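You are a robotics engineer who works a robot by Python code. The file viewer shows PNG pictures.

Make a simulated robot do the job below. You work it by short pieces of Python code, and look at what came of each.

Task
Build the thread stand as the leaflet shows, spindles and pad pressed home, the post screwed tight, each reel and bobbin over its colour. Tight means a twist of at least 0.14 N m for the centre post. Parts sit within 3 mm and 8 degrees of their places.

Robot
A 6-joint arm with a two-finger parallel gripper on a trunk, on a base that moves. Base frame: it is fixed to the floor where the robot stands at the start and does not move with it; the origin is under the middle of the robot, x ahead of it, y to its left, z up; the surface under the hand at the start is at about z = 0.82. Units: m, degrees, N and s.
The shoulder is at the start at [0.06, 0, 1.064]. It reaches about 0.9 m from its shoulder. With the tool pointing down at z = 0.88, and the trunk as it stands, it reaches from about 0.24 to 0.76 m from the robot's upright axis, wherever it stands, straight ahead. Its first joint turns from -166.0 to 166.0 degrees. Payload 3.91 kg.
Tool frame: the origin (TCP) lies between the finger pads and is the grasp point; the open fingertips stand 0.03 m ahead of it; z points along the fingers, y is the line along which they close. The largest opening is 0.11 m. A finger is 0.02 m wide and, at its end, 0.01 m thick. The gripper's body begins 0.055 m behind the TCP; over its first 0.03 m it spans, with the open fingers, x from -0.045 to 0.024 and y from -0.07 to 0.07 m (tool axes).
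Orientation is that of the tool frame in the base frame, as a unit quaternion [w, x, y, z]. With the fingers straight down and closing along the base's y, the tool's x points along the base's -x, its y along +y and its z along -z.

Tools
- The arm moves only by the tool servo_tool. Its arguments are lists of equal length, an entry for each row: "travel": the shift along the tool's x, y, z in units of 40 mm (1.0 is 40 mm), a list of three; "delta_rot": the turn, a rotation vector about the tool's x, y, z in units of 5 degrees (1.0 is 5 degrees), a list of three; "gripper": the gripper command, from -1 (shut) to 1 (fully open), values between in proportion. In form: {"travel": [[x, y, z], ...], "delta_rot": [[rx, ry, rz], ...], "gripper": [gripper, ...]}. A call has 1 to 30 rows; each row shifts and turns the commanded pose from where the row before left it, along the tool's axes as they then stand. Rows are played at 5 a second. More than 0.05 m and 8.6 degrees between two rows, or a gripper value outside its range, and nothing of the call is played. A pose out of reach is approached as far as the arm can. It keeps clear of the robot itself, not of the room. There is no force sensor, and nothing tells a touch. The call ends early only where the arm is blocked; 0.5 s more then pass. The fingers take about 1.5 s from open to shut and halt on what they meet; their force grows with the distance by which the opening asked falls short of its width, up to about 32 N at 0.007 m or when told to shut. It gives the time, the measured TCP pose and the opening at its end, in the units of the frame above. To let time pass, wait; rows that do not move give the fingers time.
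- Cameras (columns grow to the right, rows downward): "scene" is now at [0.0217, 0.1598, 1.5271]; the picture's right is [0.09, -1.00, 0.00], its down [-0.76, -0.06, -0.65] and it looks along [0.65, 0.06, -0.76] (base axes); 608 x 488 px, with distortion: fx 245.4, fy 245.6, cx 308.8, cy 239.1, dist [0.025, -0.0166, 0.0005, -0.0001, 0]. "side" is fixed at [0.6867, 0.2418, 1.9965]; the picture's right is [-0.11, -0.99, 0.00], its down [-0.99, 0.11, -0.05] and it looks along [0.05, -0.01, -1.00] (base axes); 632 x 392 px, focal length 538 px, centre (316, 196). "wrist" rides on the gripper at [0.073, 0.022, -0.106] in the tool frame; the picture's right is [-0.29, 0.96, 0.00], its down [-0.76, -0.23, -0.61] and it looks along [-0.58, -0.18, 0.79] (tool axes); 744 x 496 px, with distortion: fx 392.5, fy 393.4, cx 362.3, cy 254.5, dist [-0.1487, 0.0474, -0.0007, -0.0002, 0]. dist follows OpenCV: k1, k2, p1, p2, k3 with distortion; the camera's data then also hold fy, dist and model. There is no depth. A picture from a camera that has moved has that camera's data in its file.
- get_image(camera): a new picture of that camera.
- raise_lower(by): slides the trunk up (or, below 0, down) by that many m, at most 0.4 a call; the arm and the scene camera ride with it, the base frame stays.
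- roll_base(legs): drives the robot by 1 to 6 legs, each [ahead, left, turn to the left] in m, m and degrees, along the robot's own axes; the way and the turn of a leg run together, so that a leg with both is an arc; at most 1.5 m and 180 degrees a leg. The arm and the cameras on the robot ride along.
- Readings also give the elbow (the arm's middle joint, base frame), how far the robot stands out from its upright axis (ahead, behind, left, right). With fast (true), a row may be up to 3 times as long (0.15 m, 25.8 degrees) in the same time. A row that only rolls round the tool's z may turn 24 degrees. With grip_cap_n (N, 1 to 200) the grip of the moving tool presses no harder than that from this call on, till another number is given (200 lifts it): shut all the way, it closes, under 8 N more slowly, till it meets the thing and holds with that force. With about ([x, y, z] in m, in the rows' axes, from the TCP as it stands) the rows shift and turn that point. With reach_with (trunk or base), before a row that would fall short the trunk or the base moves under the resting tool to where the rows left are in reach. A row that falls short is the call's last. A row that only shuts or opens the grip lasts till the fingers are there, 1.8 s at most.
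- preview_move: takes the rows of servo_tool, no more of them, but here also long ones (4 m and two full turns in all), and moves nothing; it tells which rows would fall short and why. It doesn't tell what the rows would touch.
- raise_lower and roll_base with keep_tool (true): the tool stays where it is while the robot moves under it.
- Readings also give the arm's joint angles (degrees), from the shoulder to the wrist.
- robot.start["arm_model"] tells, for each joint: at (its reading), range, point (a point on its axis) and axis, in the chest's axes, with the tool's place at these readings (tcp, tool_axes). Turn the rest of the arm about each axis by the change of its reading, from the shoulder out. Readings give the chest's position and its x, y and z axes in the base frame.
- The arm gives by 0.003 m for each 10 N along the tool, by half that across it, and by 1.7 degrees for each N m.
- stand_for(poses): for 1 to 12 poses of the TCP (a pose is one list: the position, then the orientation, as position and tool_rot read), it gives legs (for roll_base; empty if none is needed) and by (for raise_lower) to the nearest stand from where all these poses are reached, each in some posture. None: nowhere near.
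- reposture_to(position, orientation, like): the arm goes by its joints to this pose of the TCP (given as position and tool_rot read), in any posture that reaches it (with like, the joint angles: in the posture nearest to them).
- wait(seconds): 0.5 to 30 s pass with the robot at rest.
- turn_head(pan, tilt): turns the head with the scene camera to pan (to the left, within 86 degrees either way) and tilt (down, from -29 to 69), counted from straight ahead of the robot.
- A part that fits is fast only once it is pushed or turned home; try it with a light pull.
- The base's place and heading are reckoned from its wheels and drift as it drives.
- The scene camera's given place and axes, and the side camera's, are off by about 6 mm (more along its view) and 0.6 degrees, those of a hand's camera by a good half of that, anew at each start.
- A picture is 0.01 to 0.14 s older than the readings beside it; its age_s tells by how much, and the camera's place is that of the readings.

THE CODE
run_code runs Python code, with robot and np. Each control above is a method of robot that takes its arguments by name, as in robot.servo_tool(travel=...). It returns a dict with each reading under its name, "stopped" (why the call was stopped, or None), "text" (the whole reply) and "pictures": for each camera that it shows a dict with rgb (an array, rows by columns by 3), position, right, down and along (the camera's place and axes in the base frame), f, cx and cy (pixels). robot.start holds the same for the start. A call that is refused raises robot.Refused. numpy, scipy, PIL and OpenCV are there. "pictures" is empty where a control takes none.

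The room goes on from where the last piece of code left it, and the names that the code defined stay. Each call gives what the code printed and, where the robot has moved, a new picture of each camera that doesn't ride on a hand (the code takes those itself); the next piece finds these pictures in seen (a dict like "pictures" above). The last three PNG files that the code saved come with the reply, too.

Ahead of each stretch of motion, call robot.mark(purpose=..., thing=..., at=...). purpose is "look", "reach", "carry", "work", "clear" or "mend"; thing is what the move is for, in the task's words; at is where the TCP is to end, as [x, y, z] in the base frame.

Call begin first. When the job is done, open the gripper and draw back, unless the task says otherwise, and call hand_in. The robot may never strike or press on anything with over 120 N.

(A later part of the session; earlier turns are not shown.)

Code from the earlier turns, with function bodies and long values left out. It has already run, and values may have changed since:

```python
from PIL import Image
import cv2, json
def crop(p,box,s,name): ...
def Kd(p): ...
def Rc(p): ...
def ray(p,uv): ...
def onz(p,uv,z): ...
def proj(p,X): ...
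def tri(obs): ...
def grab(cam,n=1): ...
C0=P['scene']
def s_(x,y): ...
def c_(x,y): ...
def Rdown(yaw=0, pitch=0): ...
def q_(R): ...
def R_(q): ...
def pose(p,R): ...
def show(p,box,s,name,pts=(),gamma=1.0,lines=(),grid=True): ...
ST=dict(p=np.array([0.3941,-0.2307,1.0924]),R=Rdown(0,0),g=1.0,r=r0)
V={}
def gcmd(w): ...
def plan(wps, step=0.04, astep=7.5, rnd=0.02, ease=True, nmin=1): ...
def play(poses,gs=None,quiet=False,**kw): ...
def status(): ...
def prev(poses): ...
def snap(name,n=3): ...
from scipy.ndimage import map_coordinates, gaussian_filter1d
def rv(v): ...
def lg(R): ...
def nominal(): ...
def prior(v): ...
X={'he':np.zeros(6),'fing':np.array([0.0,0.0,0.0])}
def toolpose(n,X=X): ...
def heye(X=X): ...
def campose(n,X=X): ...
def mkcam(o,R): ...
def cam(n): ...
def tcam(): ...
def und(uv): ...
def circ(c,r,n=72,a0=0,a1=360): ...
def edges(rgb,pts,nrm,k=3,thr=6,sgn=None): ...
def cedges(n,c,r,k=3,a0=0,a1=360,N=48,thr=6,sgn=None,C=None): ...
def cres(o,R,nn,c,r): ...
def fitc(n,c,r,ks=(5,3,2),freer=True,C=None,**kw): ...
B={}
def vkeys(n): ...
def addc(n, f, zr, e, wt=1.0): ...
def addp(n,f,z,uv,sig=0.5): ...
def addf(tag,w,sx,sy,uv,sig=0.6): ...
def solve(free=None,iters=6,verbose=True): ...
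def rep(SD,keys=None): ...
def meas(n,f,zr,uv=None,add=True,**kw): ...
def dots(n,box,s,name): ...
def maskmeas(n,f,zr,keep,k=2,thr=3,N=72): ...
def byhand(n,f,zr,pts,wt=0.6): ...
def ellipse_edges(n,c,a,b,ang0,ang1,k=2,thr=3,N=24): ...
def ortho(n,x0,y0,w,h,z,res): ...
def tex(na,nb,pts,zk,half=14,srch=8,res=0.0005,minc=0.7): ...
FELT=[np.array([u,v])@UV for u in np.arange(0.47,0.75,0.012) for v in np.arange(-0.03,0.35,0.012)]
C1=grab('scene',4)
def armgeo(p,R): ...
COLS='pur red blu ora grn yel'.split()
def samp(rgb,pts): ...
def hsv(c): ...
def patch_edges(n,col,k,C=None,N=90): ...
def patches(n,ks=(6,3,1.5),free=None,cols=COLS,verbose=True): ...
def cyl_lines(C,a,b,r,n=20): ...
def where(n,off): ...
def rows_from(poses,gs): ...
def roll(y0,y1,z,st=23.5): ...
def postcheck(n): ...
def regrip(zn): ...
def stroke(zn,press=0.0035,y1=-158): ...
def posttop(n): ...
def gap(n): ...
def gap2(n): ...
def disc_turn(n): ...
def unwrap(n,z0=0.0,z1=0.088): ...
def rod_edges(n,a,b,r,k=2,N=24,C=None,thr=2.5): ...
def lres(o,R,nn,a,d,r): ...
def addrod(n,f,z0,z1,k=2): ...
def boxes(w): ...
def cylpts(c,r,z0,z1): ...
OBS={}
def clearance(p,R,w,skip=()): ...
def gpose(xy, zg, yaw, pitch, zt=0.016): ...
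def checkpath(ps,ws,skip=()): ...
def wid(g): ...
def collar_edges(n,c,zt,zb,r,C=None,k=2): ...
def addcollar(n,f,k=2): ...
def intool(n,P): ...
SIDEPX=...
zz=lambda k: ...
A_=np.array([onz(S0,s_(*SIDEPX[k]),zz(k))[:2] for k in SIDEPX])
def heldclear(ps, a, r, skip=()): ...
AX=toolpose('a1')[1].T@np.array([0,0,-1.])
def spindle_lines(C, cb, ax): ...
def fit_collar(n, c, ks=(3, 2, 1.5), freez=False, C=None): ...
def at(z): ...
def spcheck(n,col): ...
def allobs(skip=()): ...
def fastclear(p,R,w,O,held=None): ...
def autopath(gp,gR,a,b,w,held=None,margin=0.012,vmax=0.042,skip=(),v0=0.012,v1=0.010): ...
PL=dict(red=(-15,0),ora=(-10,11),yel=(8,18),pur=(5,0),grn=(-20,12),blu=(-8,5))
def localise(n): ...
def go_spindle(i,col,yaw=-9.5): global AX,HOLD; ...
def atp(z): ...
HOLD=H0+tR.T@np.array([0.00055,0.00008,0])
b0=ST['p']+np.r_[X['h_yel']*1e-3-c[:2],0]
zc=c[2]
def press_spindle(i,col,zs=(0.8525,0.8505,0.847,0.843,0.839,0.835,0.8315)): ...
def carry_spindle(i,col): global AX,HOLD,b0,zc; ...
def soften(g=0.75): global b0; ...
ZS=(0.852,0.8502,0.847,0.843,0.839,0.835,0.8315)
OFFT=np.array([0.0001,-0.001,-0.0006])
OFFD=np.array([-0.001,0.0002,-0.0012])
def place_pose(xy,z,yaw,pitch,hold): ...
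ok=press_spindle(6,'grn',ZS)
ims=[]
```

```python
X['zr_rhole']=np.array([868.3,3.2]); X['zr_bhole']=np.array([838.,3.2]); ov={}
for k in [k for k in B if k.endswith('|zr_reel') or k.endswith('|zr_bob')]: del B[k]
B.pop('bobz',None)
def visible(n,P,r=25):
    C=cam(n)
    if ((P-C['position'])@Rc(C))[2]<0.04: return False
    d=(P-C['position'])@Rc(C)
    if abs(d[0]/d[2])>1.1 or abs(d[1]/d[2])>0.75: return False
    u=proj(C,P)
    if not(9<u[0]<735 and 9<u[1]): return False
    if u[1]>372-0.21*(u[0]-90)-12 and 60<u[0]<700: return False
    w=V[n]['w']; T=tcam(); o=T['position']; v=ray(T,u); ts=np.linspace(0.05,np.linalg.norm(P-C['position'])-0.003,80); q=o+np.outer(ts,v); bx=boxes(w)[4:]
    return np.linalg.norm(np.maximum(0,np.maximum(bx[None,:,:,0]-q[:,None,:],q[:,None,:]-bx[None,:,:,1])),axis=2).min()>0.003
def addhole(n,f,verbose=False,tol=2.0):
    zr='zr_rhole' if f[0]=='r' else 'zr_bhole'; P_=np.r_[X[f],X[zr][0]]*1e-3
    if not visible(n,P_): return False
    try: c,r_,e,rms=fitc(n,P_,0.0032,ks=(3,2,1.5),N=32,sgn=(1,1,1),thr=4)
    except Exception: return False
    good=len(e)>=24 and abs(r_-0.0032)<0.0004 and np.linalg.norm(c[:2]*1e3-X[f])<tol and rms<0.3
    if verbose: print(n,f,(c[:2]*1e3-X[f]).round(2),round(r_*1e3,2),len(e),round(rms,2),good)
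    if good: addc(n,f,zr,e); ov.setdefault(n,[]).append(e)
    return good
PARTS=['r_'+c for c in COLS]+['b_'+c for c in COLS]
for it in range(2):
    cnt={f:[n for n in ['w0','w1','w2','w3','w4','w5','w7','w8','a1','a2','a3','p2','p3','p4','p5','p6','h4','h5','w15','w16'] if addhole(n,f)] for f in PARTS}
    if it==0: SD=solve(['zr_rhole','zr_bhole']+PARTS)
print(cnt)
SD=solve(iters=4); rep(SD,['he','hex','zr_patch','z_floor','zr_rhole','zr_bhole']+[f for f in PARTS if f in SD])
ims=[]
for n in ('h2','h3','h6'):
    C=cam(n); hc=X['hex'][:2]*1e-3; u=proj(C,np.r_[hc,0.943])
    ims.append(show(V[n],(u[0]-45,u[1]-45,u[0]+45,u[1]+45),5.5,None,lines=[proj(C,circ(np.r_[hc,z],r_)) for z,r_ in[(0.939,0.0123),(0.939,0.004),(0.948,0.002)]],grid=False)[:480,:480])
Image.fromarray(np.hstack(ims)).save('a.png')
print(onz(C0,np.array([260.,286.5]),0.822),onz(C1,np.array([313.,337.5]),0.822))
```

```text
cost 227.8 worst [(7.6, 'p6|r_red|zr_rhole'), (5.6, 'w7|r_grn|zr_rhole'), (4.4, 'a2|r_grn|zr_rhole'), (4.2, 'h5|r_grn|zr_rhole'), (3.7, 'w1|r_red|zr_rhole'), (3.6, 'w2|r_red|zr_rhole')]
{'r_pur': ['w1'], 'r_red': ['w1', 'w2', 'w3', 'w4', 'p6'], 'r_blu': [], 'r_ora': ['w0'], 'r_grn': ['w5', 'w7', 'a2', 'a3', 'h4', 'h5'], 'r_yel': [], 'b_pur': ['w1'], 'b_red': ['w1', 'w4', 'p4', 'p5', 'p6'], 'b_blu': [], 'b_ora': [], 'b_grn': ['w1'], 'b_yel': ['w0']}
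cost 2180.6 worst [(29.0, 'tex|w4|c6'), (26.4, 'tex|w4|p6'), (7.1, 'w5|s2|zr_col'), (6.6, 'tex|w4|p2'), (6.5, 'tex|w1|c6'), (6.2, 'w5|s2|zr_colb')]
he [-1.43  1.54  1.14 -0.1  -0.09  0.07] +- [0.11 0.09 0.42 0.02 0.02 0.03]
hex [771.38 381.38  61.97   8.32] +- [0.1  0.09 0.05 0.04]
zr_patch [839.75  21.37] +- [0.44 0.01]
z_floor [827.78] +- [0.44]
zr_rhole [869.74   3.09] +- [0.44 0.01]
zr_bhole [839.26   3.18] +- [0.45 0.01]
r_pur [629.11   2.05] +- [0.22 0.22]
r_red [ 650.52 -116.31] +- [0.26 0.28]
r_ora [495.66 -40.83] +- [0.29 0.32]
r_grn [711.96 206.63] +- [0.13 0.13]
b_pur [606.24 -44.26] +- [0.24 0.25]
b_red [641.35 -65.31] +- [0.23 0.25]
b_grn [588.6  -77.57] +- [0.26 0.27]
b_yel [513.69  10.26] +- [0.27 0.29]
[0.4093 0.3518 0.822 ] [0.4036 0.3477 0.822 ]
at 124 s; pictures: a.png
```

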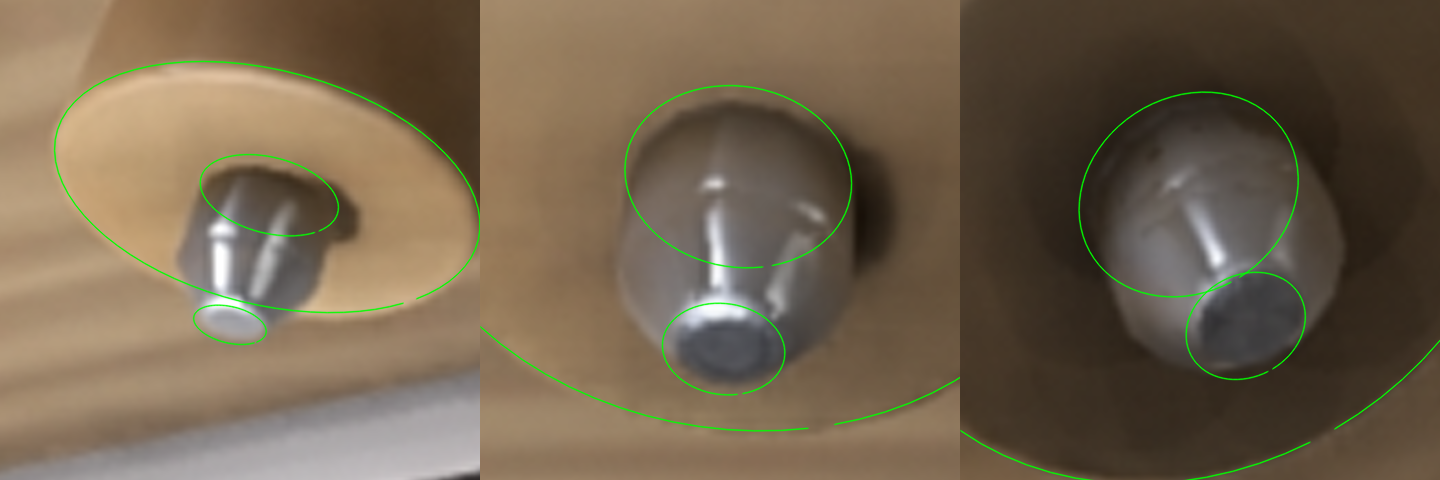

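```python
for k in ('tex|w4|c6','tex|w4|p6'): B.pop(k)
SD=solve(iters=3); rep(SD,['he','hex','zr_patch','z_floor','zr_rhole','zr_bhole','zr_col','zr_colb'])
kn=[i for i,k in enumerate(SIDEPX) if k in SD]
M_=np.linalg.lstsq(np.c_[A_[kn],np.ones(len(kn))],np.array([X[list(SIDEPX)[i]] for i in kn]),rcond=None)[0]
for i,k in enumerate(SIDEPX):
    e=np.r_[A_[i],1]@M_; print(k,e.round(1),(e-X[k]).round(1))
    if k not in SD: X[k]=e
ZD=X['zr_patch'][0]*1e-3-0.0001; ZF=X['z_floor'][0]*1e-3; hc=X['hex'][:2]*1e-3
OBS['post']=np.vstack([cylpts(hc,0.0125,ZD,ZD+0.1003),cylpts(hc,0.004,ZD+0.1,ZD+0.1085)])
L0=np.array([0.404,0.345,0.822]); L1=np.array([0.548,0.318,1.096]); vv=np.array([0.165,0.986,0])
OBS['leaflet']=np.array([L0+(L1-L0)*a+vv*b for a in np.linspace(0,1,45) for b in (0,0.02,0.05,0.09,0.13,0.17,0.21)]+[np.array([0.585,0.395,0.825])*(1-a)+(L1+vv*0.08-[0.02,0,0.04])*a for a in np.linspace(0,1,30)])
for c in COLS:
    print(c)
    for pitch in {'pur':(0,),'red':(3,6),'blu':(0,5),'ora':(9,11),'grn':(9,11),'yel':(15,17)}[c]:
        print('  place',pitch,[(yaw,clearance(*gpose(X['h_'+c]*1e-3,ZD+0.046,yaw,pitch,0.02),0.044,['p_'+c])[0::2],*[float(x) if x is not None else None for x in armgeo(*gpose(X['h_'+c]*1e-3,ZD+0.046,yaw,pitch,0.02))]) for yaw in(-35,-20,-5,10,25)])
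        print('  pick ',pitch,[(yaw,clearance(*gpose(X['r_'+c]*1e-3,ZF+0.038,yaw,pitch,0.02),0.048,['r_'+c])[0:2],*[float(x) if x is not None else None for x in armgeo(*gpose(X['r_'+c]*1e-3,ZF+0.038,yaw,pitch,0.02))]) for yaw in(-35,-15,10)])
```

```text
cost 1981.4 worst [(7.1, 'w5|s2|zr_col'), (6.6, 'tex|w4|p2'), (6.4, 'tex|w1|c6'), (6.2, 'w5|s2|zr_colb'), (5.7, 'w5|s3|zr_col'), (5.6, 'tex|w4|p3')]
he [-1.43  1.53  1.14 -0.1  -0.09  0.07] +- [0.11 0.09 0.42 0.02 0.02 0.03]
hex [771.38 381.38  61.97   8.32] +- [0.1  0.09 0.05 0.04]
zr_patch [839.75  21.37] +- [0.44 0.01]
z_floor [827.77] +- [0.44]
zr_rhole [869.74   3.09] +- [0.44 0.01]
zr_bhole [839.26   3.18] +- [0.45 0.01]
zr_col [847.61   6.88] +- [0.44 0.02]
zr_colb [839.78   6.92] +- [0.44 0.02]
r_red [ 650.3 -116.7] [-0.2 -0.4]
r_ora [495.7 -41.1] [ 0.  -0.3]
r_blu [544.7  95.3] [ 0.1 -0.8]
r_yel [598.5 232.6] [ 0.  -0.7]
r_grn [712.  206.6] [-0. -0.]
r_pur [629.    1.9] [-0.1 -0.1]
b_ora [491.8 106.1] [ 0.4 -0.5]
b_yel [513.6  10.4] [-0.1  0.1]
b_grn [588.6 -77.3] [0.  0.3]
b_pur [606.4 -44. ] [0.2 0.2]
b_red [641.5 -65.1] [0.1 0.2]
b_blu [568.5 -34.5] [0.7 0.5]
pad [675.6  95.3] [0.3 0.3]
pur
  place 0 [(-35, (0.0125, 0), 0.606, 0.044), (-20, (0.0137, 0), 0.606, 0.044), (-5, (0.0169, 0), 0.606, 0.044), (10, (0.018, 0), 0.606, 0.044), (25, (0.0162, 0), 0.606, 0.044)]
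  pick  0 [(-35, (0.019, 'b_pur'), 0.6, 0.218), (-15, (0.0188, 'b_pur'), 0.6, 0.218), (10, (0.0216, 'b_pur'), 0.6, 0.218)]
red
  place 3 [(-35, (0.0173, 8), 0.63, 0.037), (-20, (0.0167, 0), 0.628, 0.037), (-5, (0.0146, 0), 0.627, 0.038), (10, (0.0098, 9), 0.626, 0.038), (25, (0.0074, 8), 0.626, 0.039)]
  pick  3 [(-35, (0.0242, 'b_red'), 0.671, 0.253), (-15, (0.0185, 'b_red'), 0.672, 0.255), (10, (0.0185, 'b_red'), 0.675, 0.256)]
  place 6 [(-35, (0.0174, 8), 0.622, 0.035), (-20, (0.0186, 8), 0.618, 0.036), (-5, (0.0165, 8), 0.615, 0.036), (10, (0.0114, 8), 0.614, 0.037), (25, (0.0076, 8), 0.615, 0.038)]
  pick  6 [(-35, (0.0243, 'b_red'), 0.66, 0.258), (-15, (0.0182, 'b_red'), 0.661, 0.261), (10, (0.0182, 'b_red'), 0.667, 0.263)]
blu
  place 0 [(-35, (0.0069, 6), 0.64, 0.047), (-20, (0.0079, 6), 0.64, 0.047), (-5, (0.0065, 6), 0.64, 0.047), (10, (0.0086, 6), 0.64, 0.047), (25, (0.0125, 0), 0.64, 0.047)]
  pick  0 [(-35, (0.0347, 'b_ora'), 0.482, 0.169), (-15, (0.0426, 'b_ora'), 0.482, 0.169), (10, (0.035, 'b_ora'), 0.482, 0.169)]
  place 5 [(-35, (0.006, 6), 0.625, 0.048), (-20, (0.0081, 6), 0.622, 0.049), (-5, (0.0075, 5), 0.621, 0.049), (10, (0.013, 6), 0.621, 0.049), (25, (0.0164, 0), 0.622, 0.05)]
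  pick  5 [(-35, (0.035, 'b_ora'), 0.463, 0.162), (-15, (0.043, 'b_ora'), 0.463, 0.168), (10, (0.0354, 'b_ora'), 0.467, 0.176)]
ora
  place 9 [(-35, (0.0076, 8), 0.676, 0.017), (-20, (0.0081, 9), 0.67, 0.022), (-5, (0.0045, 9), 0.666, 0.026), (10, (0.0025, 9), 0.665, 0.027), (25, (0.0078, 9), 0.666, 0.027)]
  pick  9 [(-35, (0.0178, 'b_yel'), 0.481, 0.285), (-15, (0.0193, 'b_yel'), 0.485, 0.295), (10, (0.0211, 'b_yel'), 0.495, 0.306)]
  place 11 [(-35, (0.0076, 8), 0.671, 0.02), (-20, (0.0082, 9), 0.664, 0.025), (-5, (0.0042, 9), 0.659, 0.028), (10, (0.0015, 9), 0.657, 0.03), (25, (0.0057, 9), 0.658, 0.031)]
  pick  11 [(-35, (0.0176, 'b_yel'), 0.474, 0.284), (-15, (0.0192, 'b_yel'), 0.478, 0.297), (10, (0.0214, 'b_yel'), 0.491, 0.31)]
grn
  place 9 [(-35, (0.0166, 5), 0.674, 0.026), (-20, (0.0153, 6), 0.669, 0.03), (-5, (0.0056, 6), 0.667, 0.032), (10, (0.0025, 6), 0.667, 0.033), (25, (0.0055, 6), 0.669, 0.031)]
  pick  9 [(-35, (0.0506, 'pad'), 0.58, 0.064), (-15, (0.0502, 'pad'), 0.577, 0.07), (10, (0.0503, 'pad'), 0.578, 0.08)]
  place 11 [(-35, (0.0166, 5), 0.668, 0.029), (-20, (0.0127, 0), 0.662, 0.034), (-5, (0.0034, 6), 0.659, 0.036), (10, (0.0019, 6), 0.659, 0.037), (25, (0.0054, 6), 0.662, 0.036)]
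  pick  11 [(-35, (0.0507, 'p_blu'), 0.574, 0.06), (-15, (0.0501, 'pad'), 0.569, 0.067), (10, (0.0501, 'pad'), 0.571, 0.08)]
yel
  place 15 [(-35, (0.0014, 9), 0.688, 0.003), (-20, (0.0088, 0), 0.679, 0.015), (-5, (0.013, 0), 0.673, 0.021), (10, (0.0138, 0), 0.672, 0.023), (25, (0.0127, 0), 0.675, 0.021)]
  pick  15 [(-35, (0.0147, 'leaflet'), 0.446, 0.007), (-15, (0.0219, 'leaflet'), 0.439, 0.026), (10, (0.038, 'leaflet'), 0.442, 0.05)]
  place 17 [(-35, (0.0, 9), 0.683, 0.008), (-20, (0.0061, 0), 0.672, 0.019), (-5, (0.0108, 0), 0.666, 0.025), (10, (0.0114, 0), 0.664, 0.027), (25, (0.0106, 0), 0.668, 0.026)]
  pick  17 [(-35, (0.0131, 'leaflet'), 0.44, 0.003), (-15, (0.0216, 'leaflet'), 0.432, 0.025), (10, (0.0382, 'leaflet'), 0.435, 0.053)]
at 124 s; pictures: none, as the robot has not moved
```

```python
for pitch in (11,13):
    print(pitch,[(yaw,clearance(*gpose(X['h_ora']*1e-3,ZD+0.046,yaw,pitch,0.02),0.042,['p_ora'])[0::2],*[float(x) if x is not None else None for x in armgeo(*gpose(X['h_ora']*1e-3,ZD+0.046,yaw,pitch,0.02))]) for yaw in(-25,35,42,50)])
PL.update(pur=(8,0),red=(-22,4),blu=(20,4),ora=(42,12),grn=(-24,10),yel=(8,16))
INTRAY=list(PARTS)
def localise(n,skip=()):
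    vkeys(n); ov[n]=[]
    if ST['p'][1]>0.17: patches(n,verbose=False)
    import io,contextlib
    with contextlib.redirect_stdout(io.StringIO()):
        for m in TEXREF: tex(m,n,[c for c in FELT if clearfelt(c,m,n)],'z_floor')
    solve(['v:'+n],verbose=False)
    hs=[f for f in INTRAY if f not in skip and f in KNOWN and addhole(n,f,tol=1.2)]
    SD=solve(['v:'+n],verbose=False)
    print(n,[k for k in B if k.startswith('tex') and k.endswith('|'+n)],hs,'dev',X['v:'+n].round(2),'sd',SD['v:'+n].round(2),'tcp-cmd',((toolpose(n)[0]-ST['p'])*1e3).round(2))
KNOWN=[f for f in PARTS if f in SD]; TEXREF=['w0','w1','w5','a1','w7','p4']
def clearfelt(c,m,n): return all(visible(k,np.r_[c,ZF]) for k in(m,n))
def fit_hole(n,P_,ks=(8,4,2,1.5),r0=0.0031):
    # dark bore: start from the darkest blob near the prediction
    C=cam(n); u=proj(C,P_); g=cv2.GaussianBlur(V[n]['rgb'].astype(np.float32).mean(2),(0,0),1.0)
    best=(-1e9,None); t=np.linspace(0,2*np.pi,16,endpoint=False); d=np.c_[np.cos(t),np.sin(t),0*t]
    offs=np.array([[a,b,0] for a in np.arange(-3.5,3.6,0.5) for b in np.arange(-3.5,3.6,0.5)])*1e-3
    def ring(r): 
        uv=proj(C,(P_+offs[:,None,:]+r*d[None]).reshape(-1,3)); return map_coordinates(g,[uv[:,1],uv[:,0]],order=1,mode='nearest').reshape(len(offs),-1)
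    sc=np.log((ring(r0+0.0008)+5)/(ring(r0-0.0008)+5)); sc=np.minimum(sc,0.5).mean(1); P1=P_+offs[sc.argmax()]
    c,r_,e,rms=fitc(n,P1,r0,ks=(2.5,1.5),N=40,sgn=(1,1,1),thr=2,freer=False); ov.setdefault(n,[]).append(e)
    return c,round(rms,2),len(e)
def go_part(f,yaw,wopen,wrel,zg,zt,prevthing,exit_=0.03,dz0=0.0):
    global HOLD,AX
    col=f[2:]; gp,gR=gpose(X[f]*1e-3,zg,yaw,PL[col][1],zt); gp=gp-OFFT
    p0=ST['p']+[0,0,dz0]; old=ST['p']; ST['p']=p0
    ps=autopath(gp,gR,exit_,0.022,max(wopen,wrel)); ST['p']=old
    robot.mark(purpose='clear',thing=prevthing,at=(ST['p']+[0,0,0.04]).tolist())
    if dz0: play([(p0,ST['R'])]*2,[ST['g'],gcmd(wrel)],quiet=True)
    else: play([(p0,ST['R'])],gcmd(wrel),quiet=True)
    robot.mark(purpose='reach',thing=NAME(f),at=gp.tolist())
    play(ps,list(np.interp(np.arange(len(ps)),[3,7],[gcmd(wrel),gcmd(wopen)])))
    n='g'+f; snap(n); localise(n,[f])
    c,rms,k=fit_hole(n,np.r_[X[f],X['zr_rhole' if f[0]=='r' else 'zr_bhole'][0]]*1e-3)
    HOLD=intool(n,c); AX=toolpose(n)[1].T@np.array([0,0,-1.]); print('bore',c*1e3,rms,k,X[f],'hold',HOLD*1e3,AX,'grip x',(HOLD+AX*(c[2]-zg))[0]*1e3)
    dots(n,(130,0,630,330),2.6,n+'.png')
FULL=dict(pur='purple',red='red',blu='blue',ora='orange',grn='green',yel='yellow')
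NAME=lambda f:FULL[f[2:]]+(' reel' if f[0]=='r' else ' bobbin')
go_part('r_grn',-20,0.048,0.022,ZF+0.038,0.02,'spindle',dz0=-0.0015)
```

```text
11 [(-25, (0.0094, 8), 0.666, 0.023), (35, (0.0119, 0), 0.661, 0.03), (42, (0.0152, 0), 0.663, 0.029), (50, (0.017, 0), 0.667, 0.027)]
13 [(-25, (0.0094, 8), 0.66, 0.025), (35, (0.0092, 0), 0.654, 0.032), (42, (0.0124, 0), 0.657, 0.031), (50, (0.0147, 0), 0.661, 0.03)]
path 0.23 h 0.025 0.04 0 rows 9 end clear 0.0132 0.012 goal (0.0069, 'r_grn', 7) (np.float64(0.573), 0.066)
t 127.3 pos [0.7081, 0.208, 0.8849] err mm [-0.5 -0.8 -1.2] rot err [-0.21  0.13  0.2 ] w 0.048 q [7.6, 66.7, 0.0, 60.8, -3.2, 42.8, 14.2] chest z 1.1439
gr_grn ['tex|w0|gr_grn', 'tex|w1|gr_grn', 'tex|w5|gr_grn', 'tex|a1|gr_grn', 'tex|w7|gr_grn'] [] dev [ 0.47  0.46  0.34  0.06  0.01 -0.05] sd [0.03 0.02 0.02 0.02 0.03 0.01] tcp-cmd [ 0.24 -0.64 -1.45]
bore [712.0049 206.6519 869.7394] 0.21 38 [711.9617 206.6335] hold [-0.8802 -0.3203 15.2518] [0.1722 0.0028 0.9851] grip x -0.19609630422534607
at 127 s; pictures: scene, side, gr_grn.png
```

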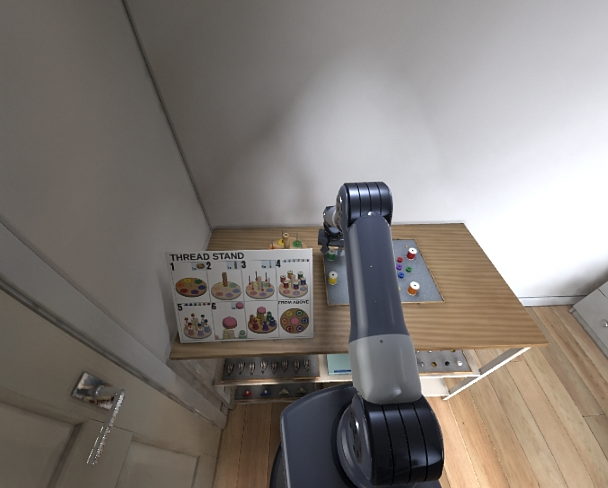

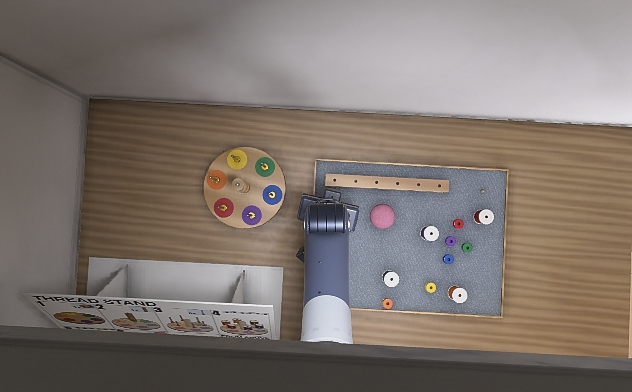

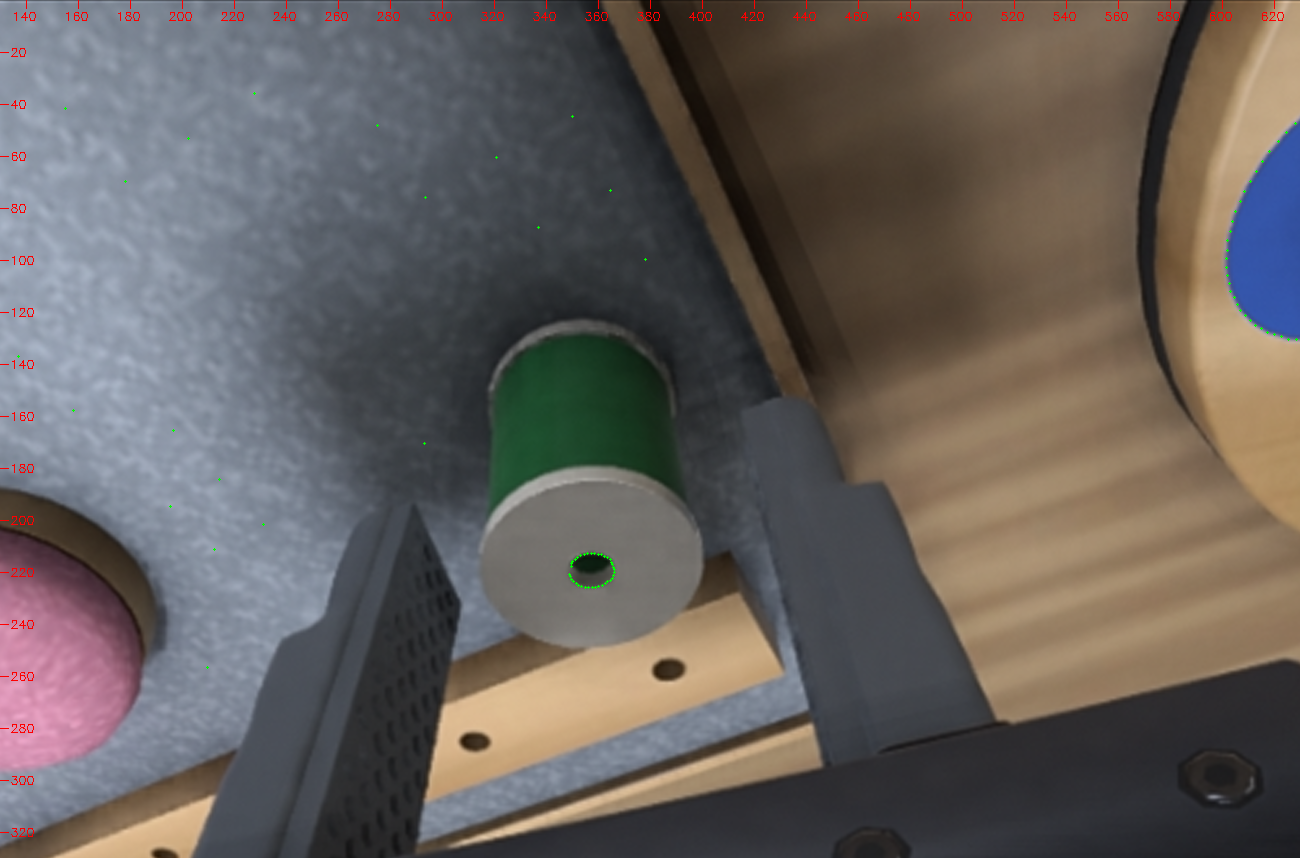

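```python
ZT=ZD+0.0697
DIM=dict(r=(0.042,0.0156),b=(0.0115,0.0104))
def part_lines(C,top,ax,h,r):
    e1=np.cross(ax,[0,1,0]); e1/=np.linalg.norm(e1); e2=np.cross(ax,e1); t=np.linspace(0,2*np.pi,60)
    cc=lambda c,r:proj(C,c+r*(np.outer(np.cos(t),e1)+np.outer(np.sin(t),e2)))
    return [cc(top,r),cc(top,0.0031),cc(top+h*ax,r)]
def fit_bottom(n,c,r):
    C=cam(n); d=C['position'][:2]-c[:2]; a=np.degrees(np.arctan2(d[1],d[0]))
    c,r_,e,rms=fitc(n,c,r,ks=(3,1.5),freer=False,a0=a-70,a1=a+70,N=30,thr=2.5); ov.setdefault(n,[]).append(e); return c,round(rms,2),len(e)
def carry_part(f,cap=16):
    global HOLD,AX,b0,zc
    col=f[2:]; h,r=DIM[f[0]]; ztop=X['zr_rhole' if f[0]=='r' else 'zr_bhole'][0]*1e-3
    play([(ST['p'],ST['R'])],-1,grip_cap_n=cap)
    INTRAY.remove(f); del OBS[f]
    n='c'+f; snap(n); localise(n)
    c,rms,k=fit_hole(n,where(n,HOLD*[1,0,1])*[1,1,0]+[0,0,ztop]); H=intool(n,c); AX=toolpose(n)[1].T@np.array([0,0,-1.])
    cb=fit_bottom(n,c-[0,0,h],r); bb=intool(n,cb[0])
    print('closed: bore',c*1e3,rms,k,'hold',H*1e3,'before',HOLD*1e3,'bottom off',(cb[0]-c)[:2]*1e3,cb[1:])
    assert abs(H[1])<0.0008 and abs(H[0]-HOLD[0])<0.002
    HOLD=H
    hp,hR=place_pose(X['h_'+col]*1e-3,ZT+0.0045,*PL[col],HOLD+h*AX)
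    ps=autopath(hp,hR,0.012,0.008,2*r,[(HOLD,AX,h,r)],margin=0.014,v0=0.008)
    robot.mark(purpose='carry',thing=NAME(f),at=(hp-[0,0,0.066 if f[0]=='r' else 0.024]).tolist())
    play(ps); n='h'+f; snap(n); patches(n)
    w=where(n,HOLD); c,rms,k=fit_hole(n,w); wb=where(n,bb); cb=fit_bottom(n,wb,r)
    dt=(c-w); db=(cb[0]-wb); bot=where(n,HOLD+h*AX)
    print('top shift',dt*1e3,rms,k,'bottom shift',db*1e3,cb[1:],'bottom',bot*1e3,'spindle',X['h_'+col],'axis',toolpose(n)[1]@AX,'tcp-cmd',(toolpose(n)[0]-ST['p'])*1e3)
    bot=bot+0.5*dt; b0=ST['p']+np.r_[X['h_'+col]*1e-3-bot[:2],0]; zc=bot[2]; print('correction',(b0-ST['p'])*1e3)
    a=show(V[n],(290,100,430,270),5,None,lines=part_lines(tcam(),HOLD,AX,h,r),gamma=0.8); b=dots(n,(150,0,575,425),2,None); Image.fromarray(np.hstack([a,b])).save(n+'.png')
    return max(np.linalg.norm(dt),np.linalg.norm(db))*1e3
print(carry_part('r_grn'))
```

```text
t 128.7 pos [0.7078, 0.208, 0.8852] err mm [-0.8 -0.8 -0.9] rot err [-0.35  0.04  0.19] w 0.0303 q [7.5, 66.6, 0.0, 61.0, -3.5, 42.6, 14.4] chest z 1.1439
cr_grn ['tex|w0|cr_grn', 'tex|w1|cr_grn', 'tex|w5|cr_grn', 'tex|a1|cr_grn', 'tex|w7|cr_grn', 'tex|p4|cr_grn'] [] dev [-0.08  0.5   0.1   0.03 -0.02 -0.06] sd [0.02 0.02 0.02 0.01 0.02 0.01] tcp-cmd [ 0.03 -0.7  -1.16]
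closed: bore [712.2289 206.5985 869.7394] 0.26 36 hold [-1.1947 -0.1416 15.6121] before [-0.8802 -0.3203 15.2518] bottom off [ 0.0225 -0.1293] (0.12, 25)
path 0.209 h 0.025 0.025 0 rows 9 end clear 0.0152 0.013 goal (0.0341, 'p_grn', 7) (np.float64(0.667), 0.075)
t 130.9 pos [0.8069, 0.3336, 0.9718] err mm [-0.4 -0.5 -0.4] rot err [-0.22  0.2   0.45] w 0.0303 q [-4.5, 74.4, 0.0, 27.1, -5.1, 69.8, 29.4] chest z 1.1439
hr_grn {'blu': 46, 'grn': 79, 'yel': 68} rms px {'blu': 0.11, 'grn': 0.28, 'yel': 0.14} dev [ 0.06  0.28 -0.26 -0.01  0.01 -0.02]
top shift [0.0703 0.0109 0.    ] 0.21 40 bottom shift [ 1.4753 -0.9644  0.    ] (0.21, 30) bottom [810.2554 332.3443 914.0714] spindle [809.8099 332.7477] axis [-0.0022  0.0024 -1.    ] tcp-cmd [-0.3749 -0.0929 -0.9754]
correction [-0.4807  0.3979  0.    ]
1.7626047823599311
at 131 s; pictures: scene, side, hr_grn.png
```

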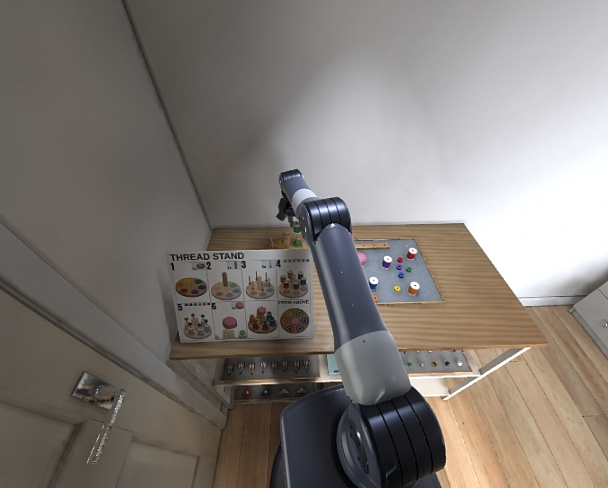

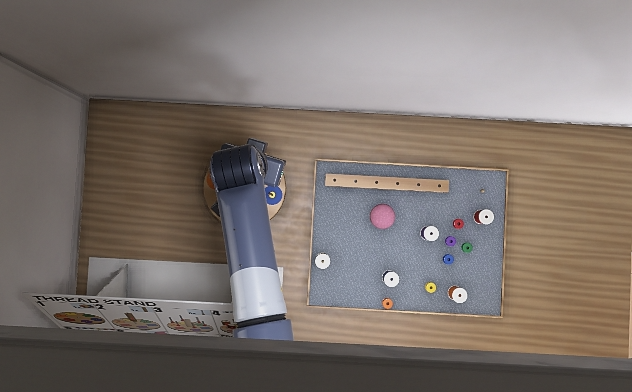

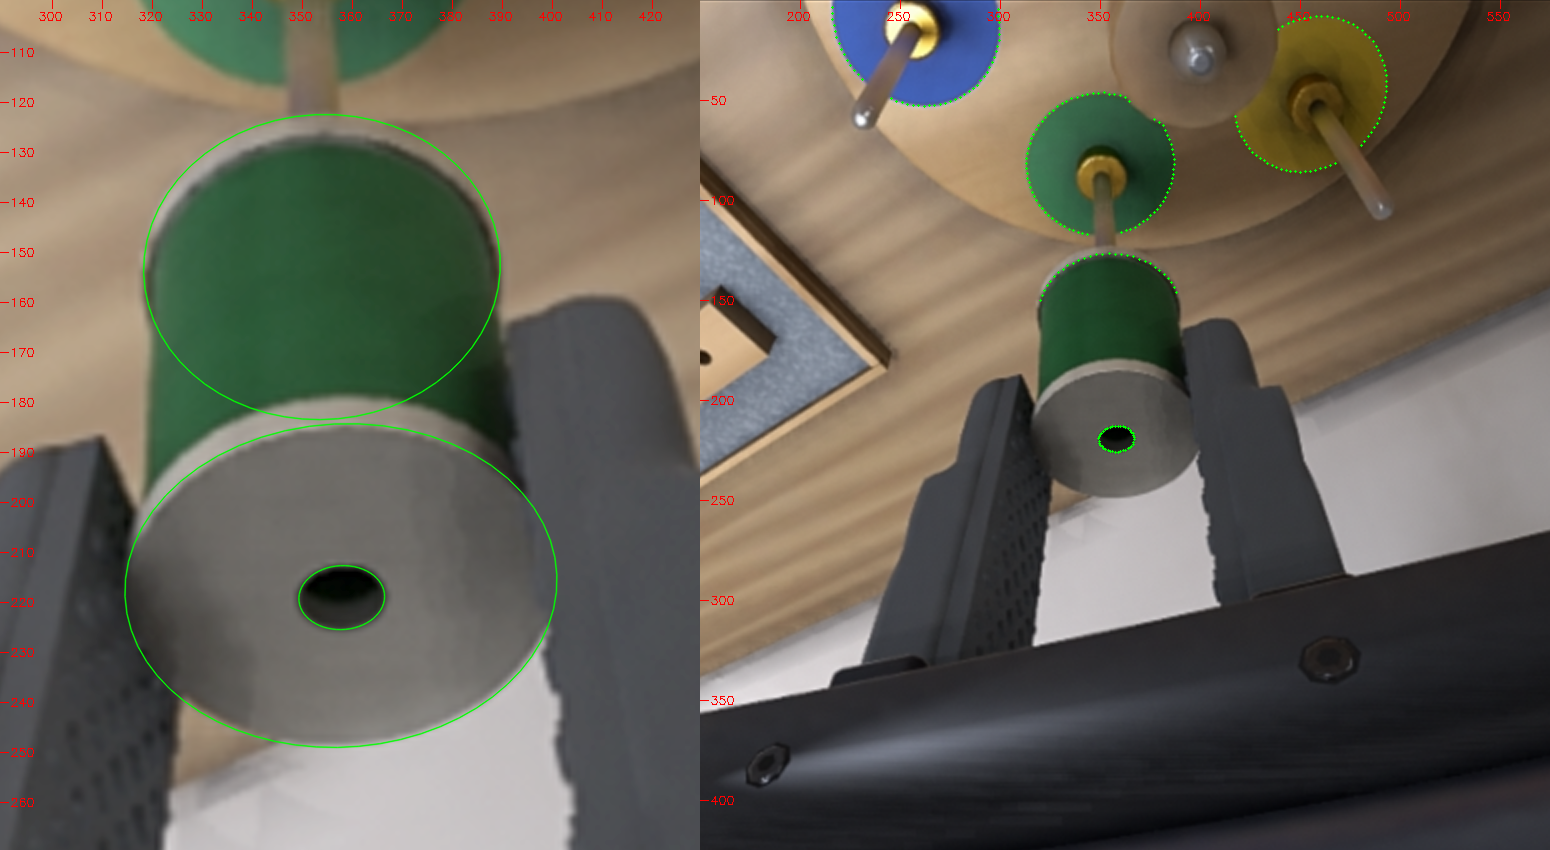

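```python
def lower_part(f):
    col=f[2:]; h,r=DIM[f[0]]; seat=ZD+0.008+(0.042 if f[0]=='b' else 0); soften(0.85)
    zs=[ZT+0.002,ZT-0.001,ZT-0.006,ZT-0.017,ZT-0.032,ZT-0.046,seat+0.006,seat+0.0003] if f[0]=='r' else [ZT+0.002,ZT-0.001,ZT-0.006,ZT-0.013,seat+0.0003]
    robot.mark(purpose='carry',thing=NAME(f),at=at(seat)[0].tolist())
    play([at(z) for z in zs]); n='s'+f; snap(n); patches(n)
    w=where(n,HOLD); want=np.r_[X['h_'+col]*1e-3,seat+h]; C=cam(n)
    print('top if rigid',w*1e3,'wanted',want*1e3,'tcp-cmd',(toolpose(n)[0]-ST['p'])*1e3)
    L=part_lines(C,want,np.array([0,0,-1.]),h,r)
    a=show(V[n],(290,100,430,290),4.5,None,lines=L,gamma=0.8); b=dots(n,(150,0,575,428),2,None); Image.fromarray(np.hstack([a[:855],b[:855]])).save(n+'.png')
    OBS['o'+f]=cylpts(X['h_'+col]*1e-3,r,seat,seat+h)
    return np.linalg.norm(w-want)*1e3
print(lower_part('r_grn'))
```

```text
t 132.7 pos [0.8071, 0.3333, 0.9053] err mm [ 0.2 -1.1 -0.8] rot err [-0.22  0.2   0.45] w 0.0303 q [-4.5, 80.2, 0.0, 26.9, -5.3, 64.2, 29.9] chest z 1.1439
sr_grn {'blu': 72, 'grn': 37, 'yel': 36} rms px {'blu': 0.13, 'grn': 0.25, 'yel': 0.1} dev [-0.44 -0.29 -0.27 -0.02  0.03 -0.1 ]
top if rigid [810.1911 331.9297 889.6429] wanted [809.8099 332.7477 889.6546] tcp-cmd [-0.1261 -0.7384 -1.2884]
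0.9024957318849793
at 133 s; pictures: scene, side, sr_grn.png
```

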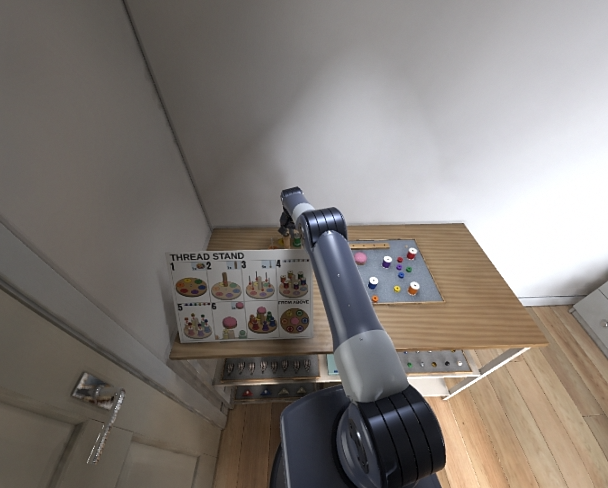

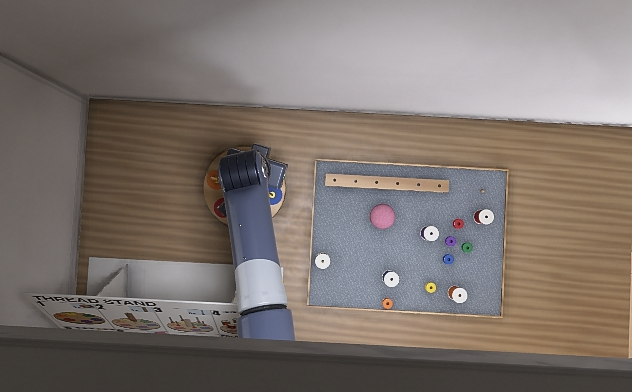

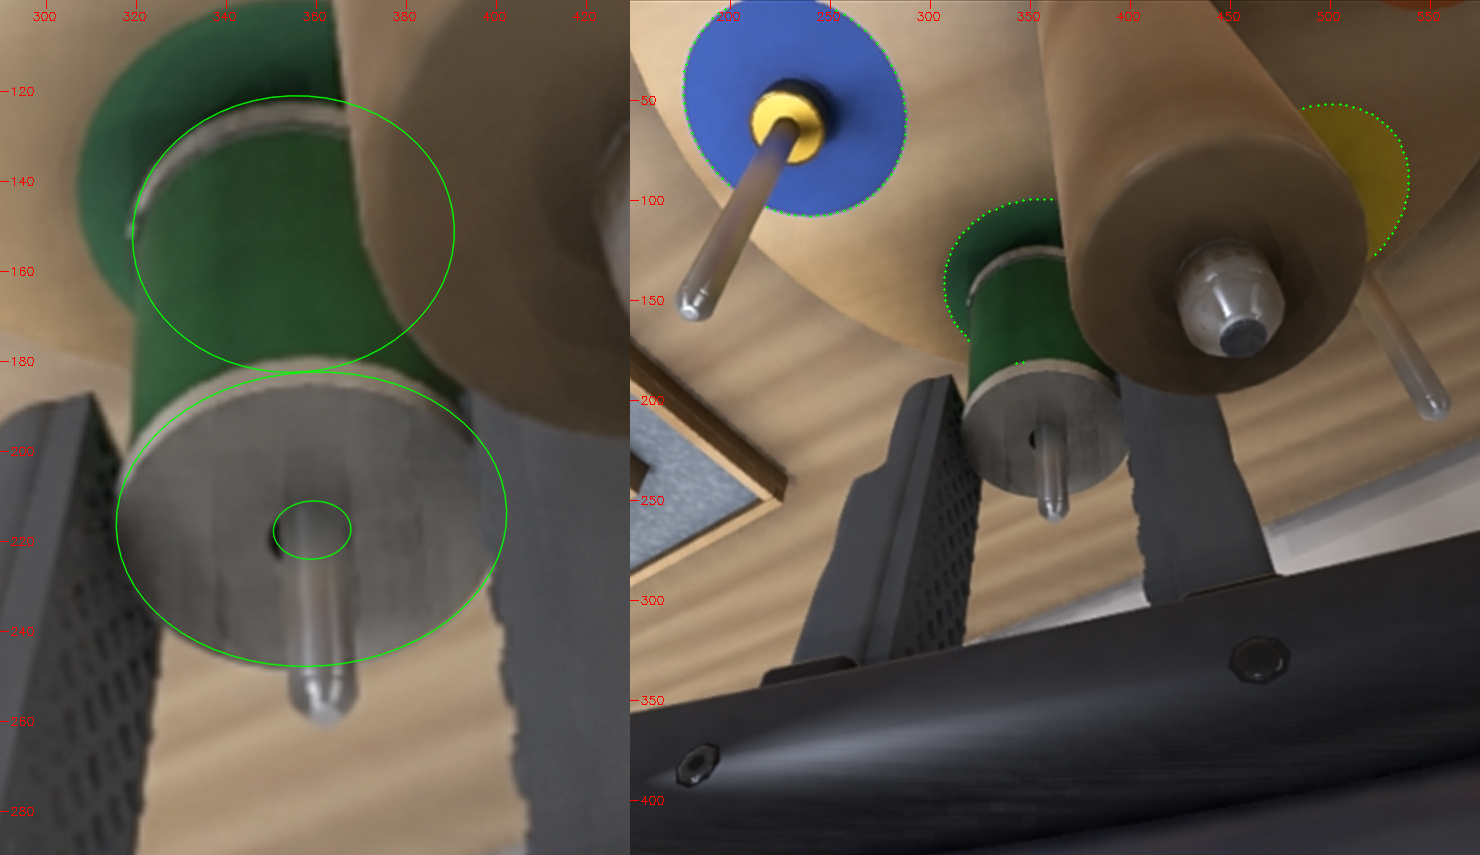

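```python
go_part('r_yel',12,0.046,0.042,ZF+0.038,0.02,'green reel')
assert abs(HOLD[1])<0.0025 and abs(HOLD[0]+0.001)<0.0025
print(carry_part('r_yel'))
```

```text
path 0.31 h 0.04 0.04 0.02 rows 11 end clear 0.0132 0.0111 goal (0.0067, 'r_yel', 7) (np.float64(0.439), 0.053)
t 135.9 pos [0.5918, 0.23, 0.8841] err mm [-1.2 -2.5 -1.5] rot err [-0.08 -0.07  0.16] w 0.046 q [10.2, 54.2, 0.0, 93.1, 18.8, 18.7, -39.7] chest z 1.1439
gr_yel ['tex|w0|gr_yel', 'tex|w1|gr_yel', 'tex|w7|gr_yel'] [] dev [-0.63  0.12  0.49 -0.09  0.    0.03] sd [0.04 0.04 0.06 0.01 0.04 0.01] tcp-cmd [-1.44 -1.86 -0.93]
bore [597.7818 233.1322 869.7394] 0.29 39 [598.4924 232.6017] hold [-2.2605  1.2199 16.1678] [0.2751 0.0032 0.9614] grip x -1.1676430648085547
t 137.1 pos [0.5921, 0.2298, 0.8842] err mm [-0.9 -2.7 -1.4] rot err [-0.2   0.03  0.14] w 0.0284 q [10.2, 54.2, 0.0, 93.0, 18.2, 18.8, -39.1] chest z 1.1439
cr_yel ['tex|w0|cr_yel', 'tex|w1|cr_yel', 'tex|w7|cr_yel'] [] dev [-0.63  0.07  0.49 -0.05  0.02  0.04] sd [0.04 0.04 0.06 0.01 0.04 0.01] tcp-cmd [-1.17 -2.19 -0.82]
closed: bore [598.2341 231.4907 869.7394] 0.18 40 hold [-2.1627 -0.0918 16.2446] before [-2.2605  1.2199 16.1678] bottom off [ 0.1407 -0.0607] (0.17, 30)
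path 0.358 h 0.025 0.11 0.02 rows 12 end clear 0.0152 0.013 goal (0.0337, 'p_yel', 4) (np.float64(0.667), 0.071)
t 139.9 pos [0.8273, 0.3891, 0.9716] err mm [ 0.2 -0.  -0.5] rot err [-0.14 -0.04  0.44] w 0.0284 q [-7.4, 74.6, 0.0, 27.6, 0.2, 61.6, -1.4] chest z 1.1439
hr_yel {'ora': 24, 'grn': 41, 'yel': 61} rms px {'ora': 0.1, 'grn': 0.3, 'yel': 0.14} dev [-0.27  0.32 -0.36  0.05  0.06 -0.04]
top shift [0.0944 0.0255 0.    ] 0.19 40 bottom shift [-0.0269  0.0128  0.    ] (0.15, 27) bottom [833.6991 390.1208 913.7406] spindle [832.6603 390.3474] axis [ 0.003   0.0027 -1.    ] tcp-cmd [ 0.0036  0.0133 -1.3173]
correction [-1.0859  0.2138  0.    ]
0.09778545380514096
at 140 s; pictures: scene, side, gr_yel.png, hr_yel.png
```

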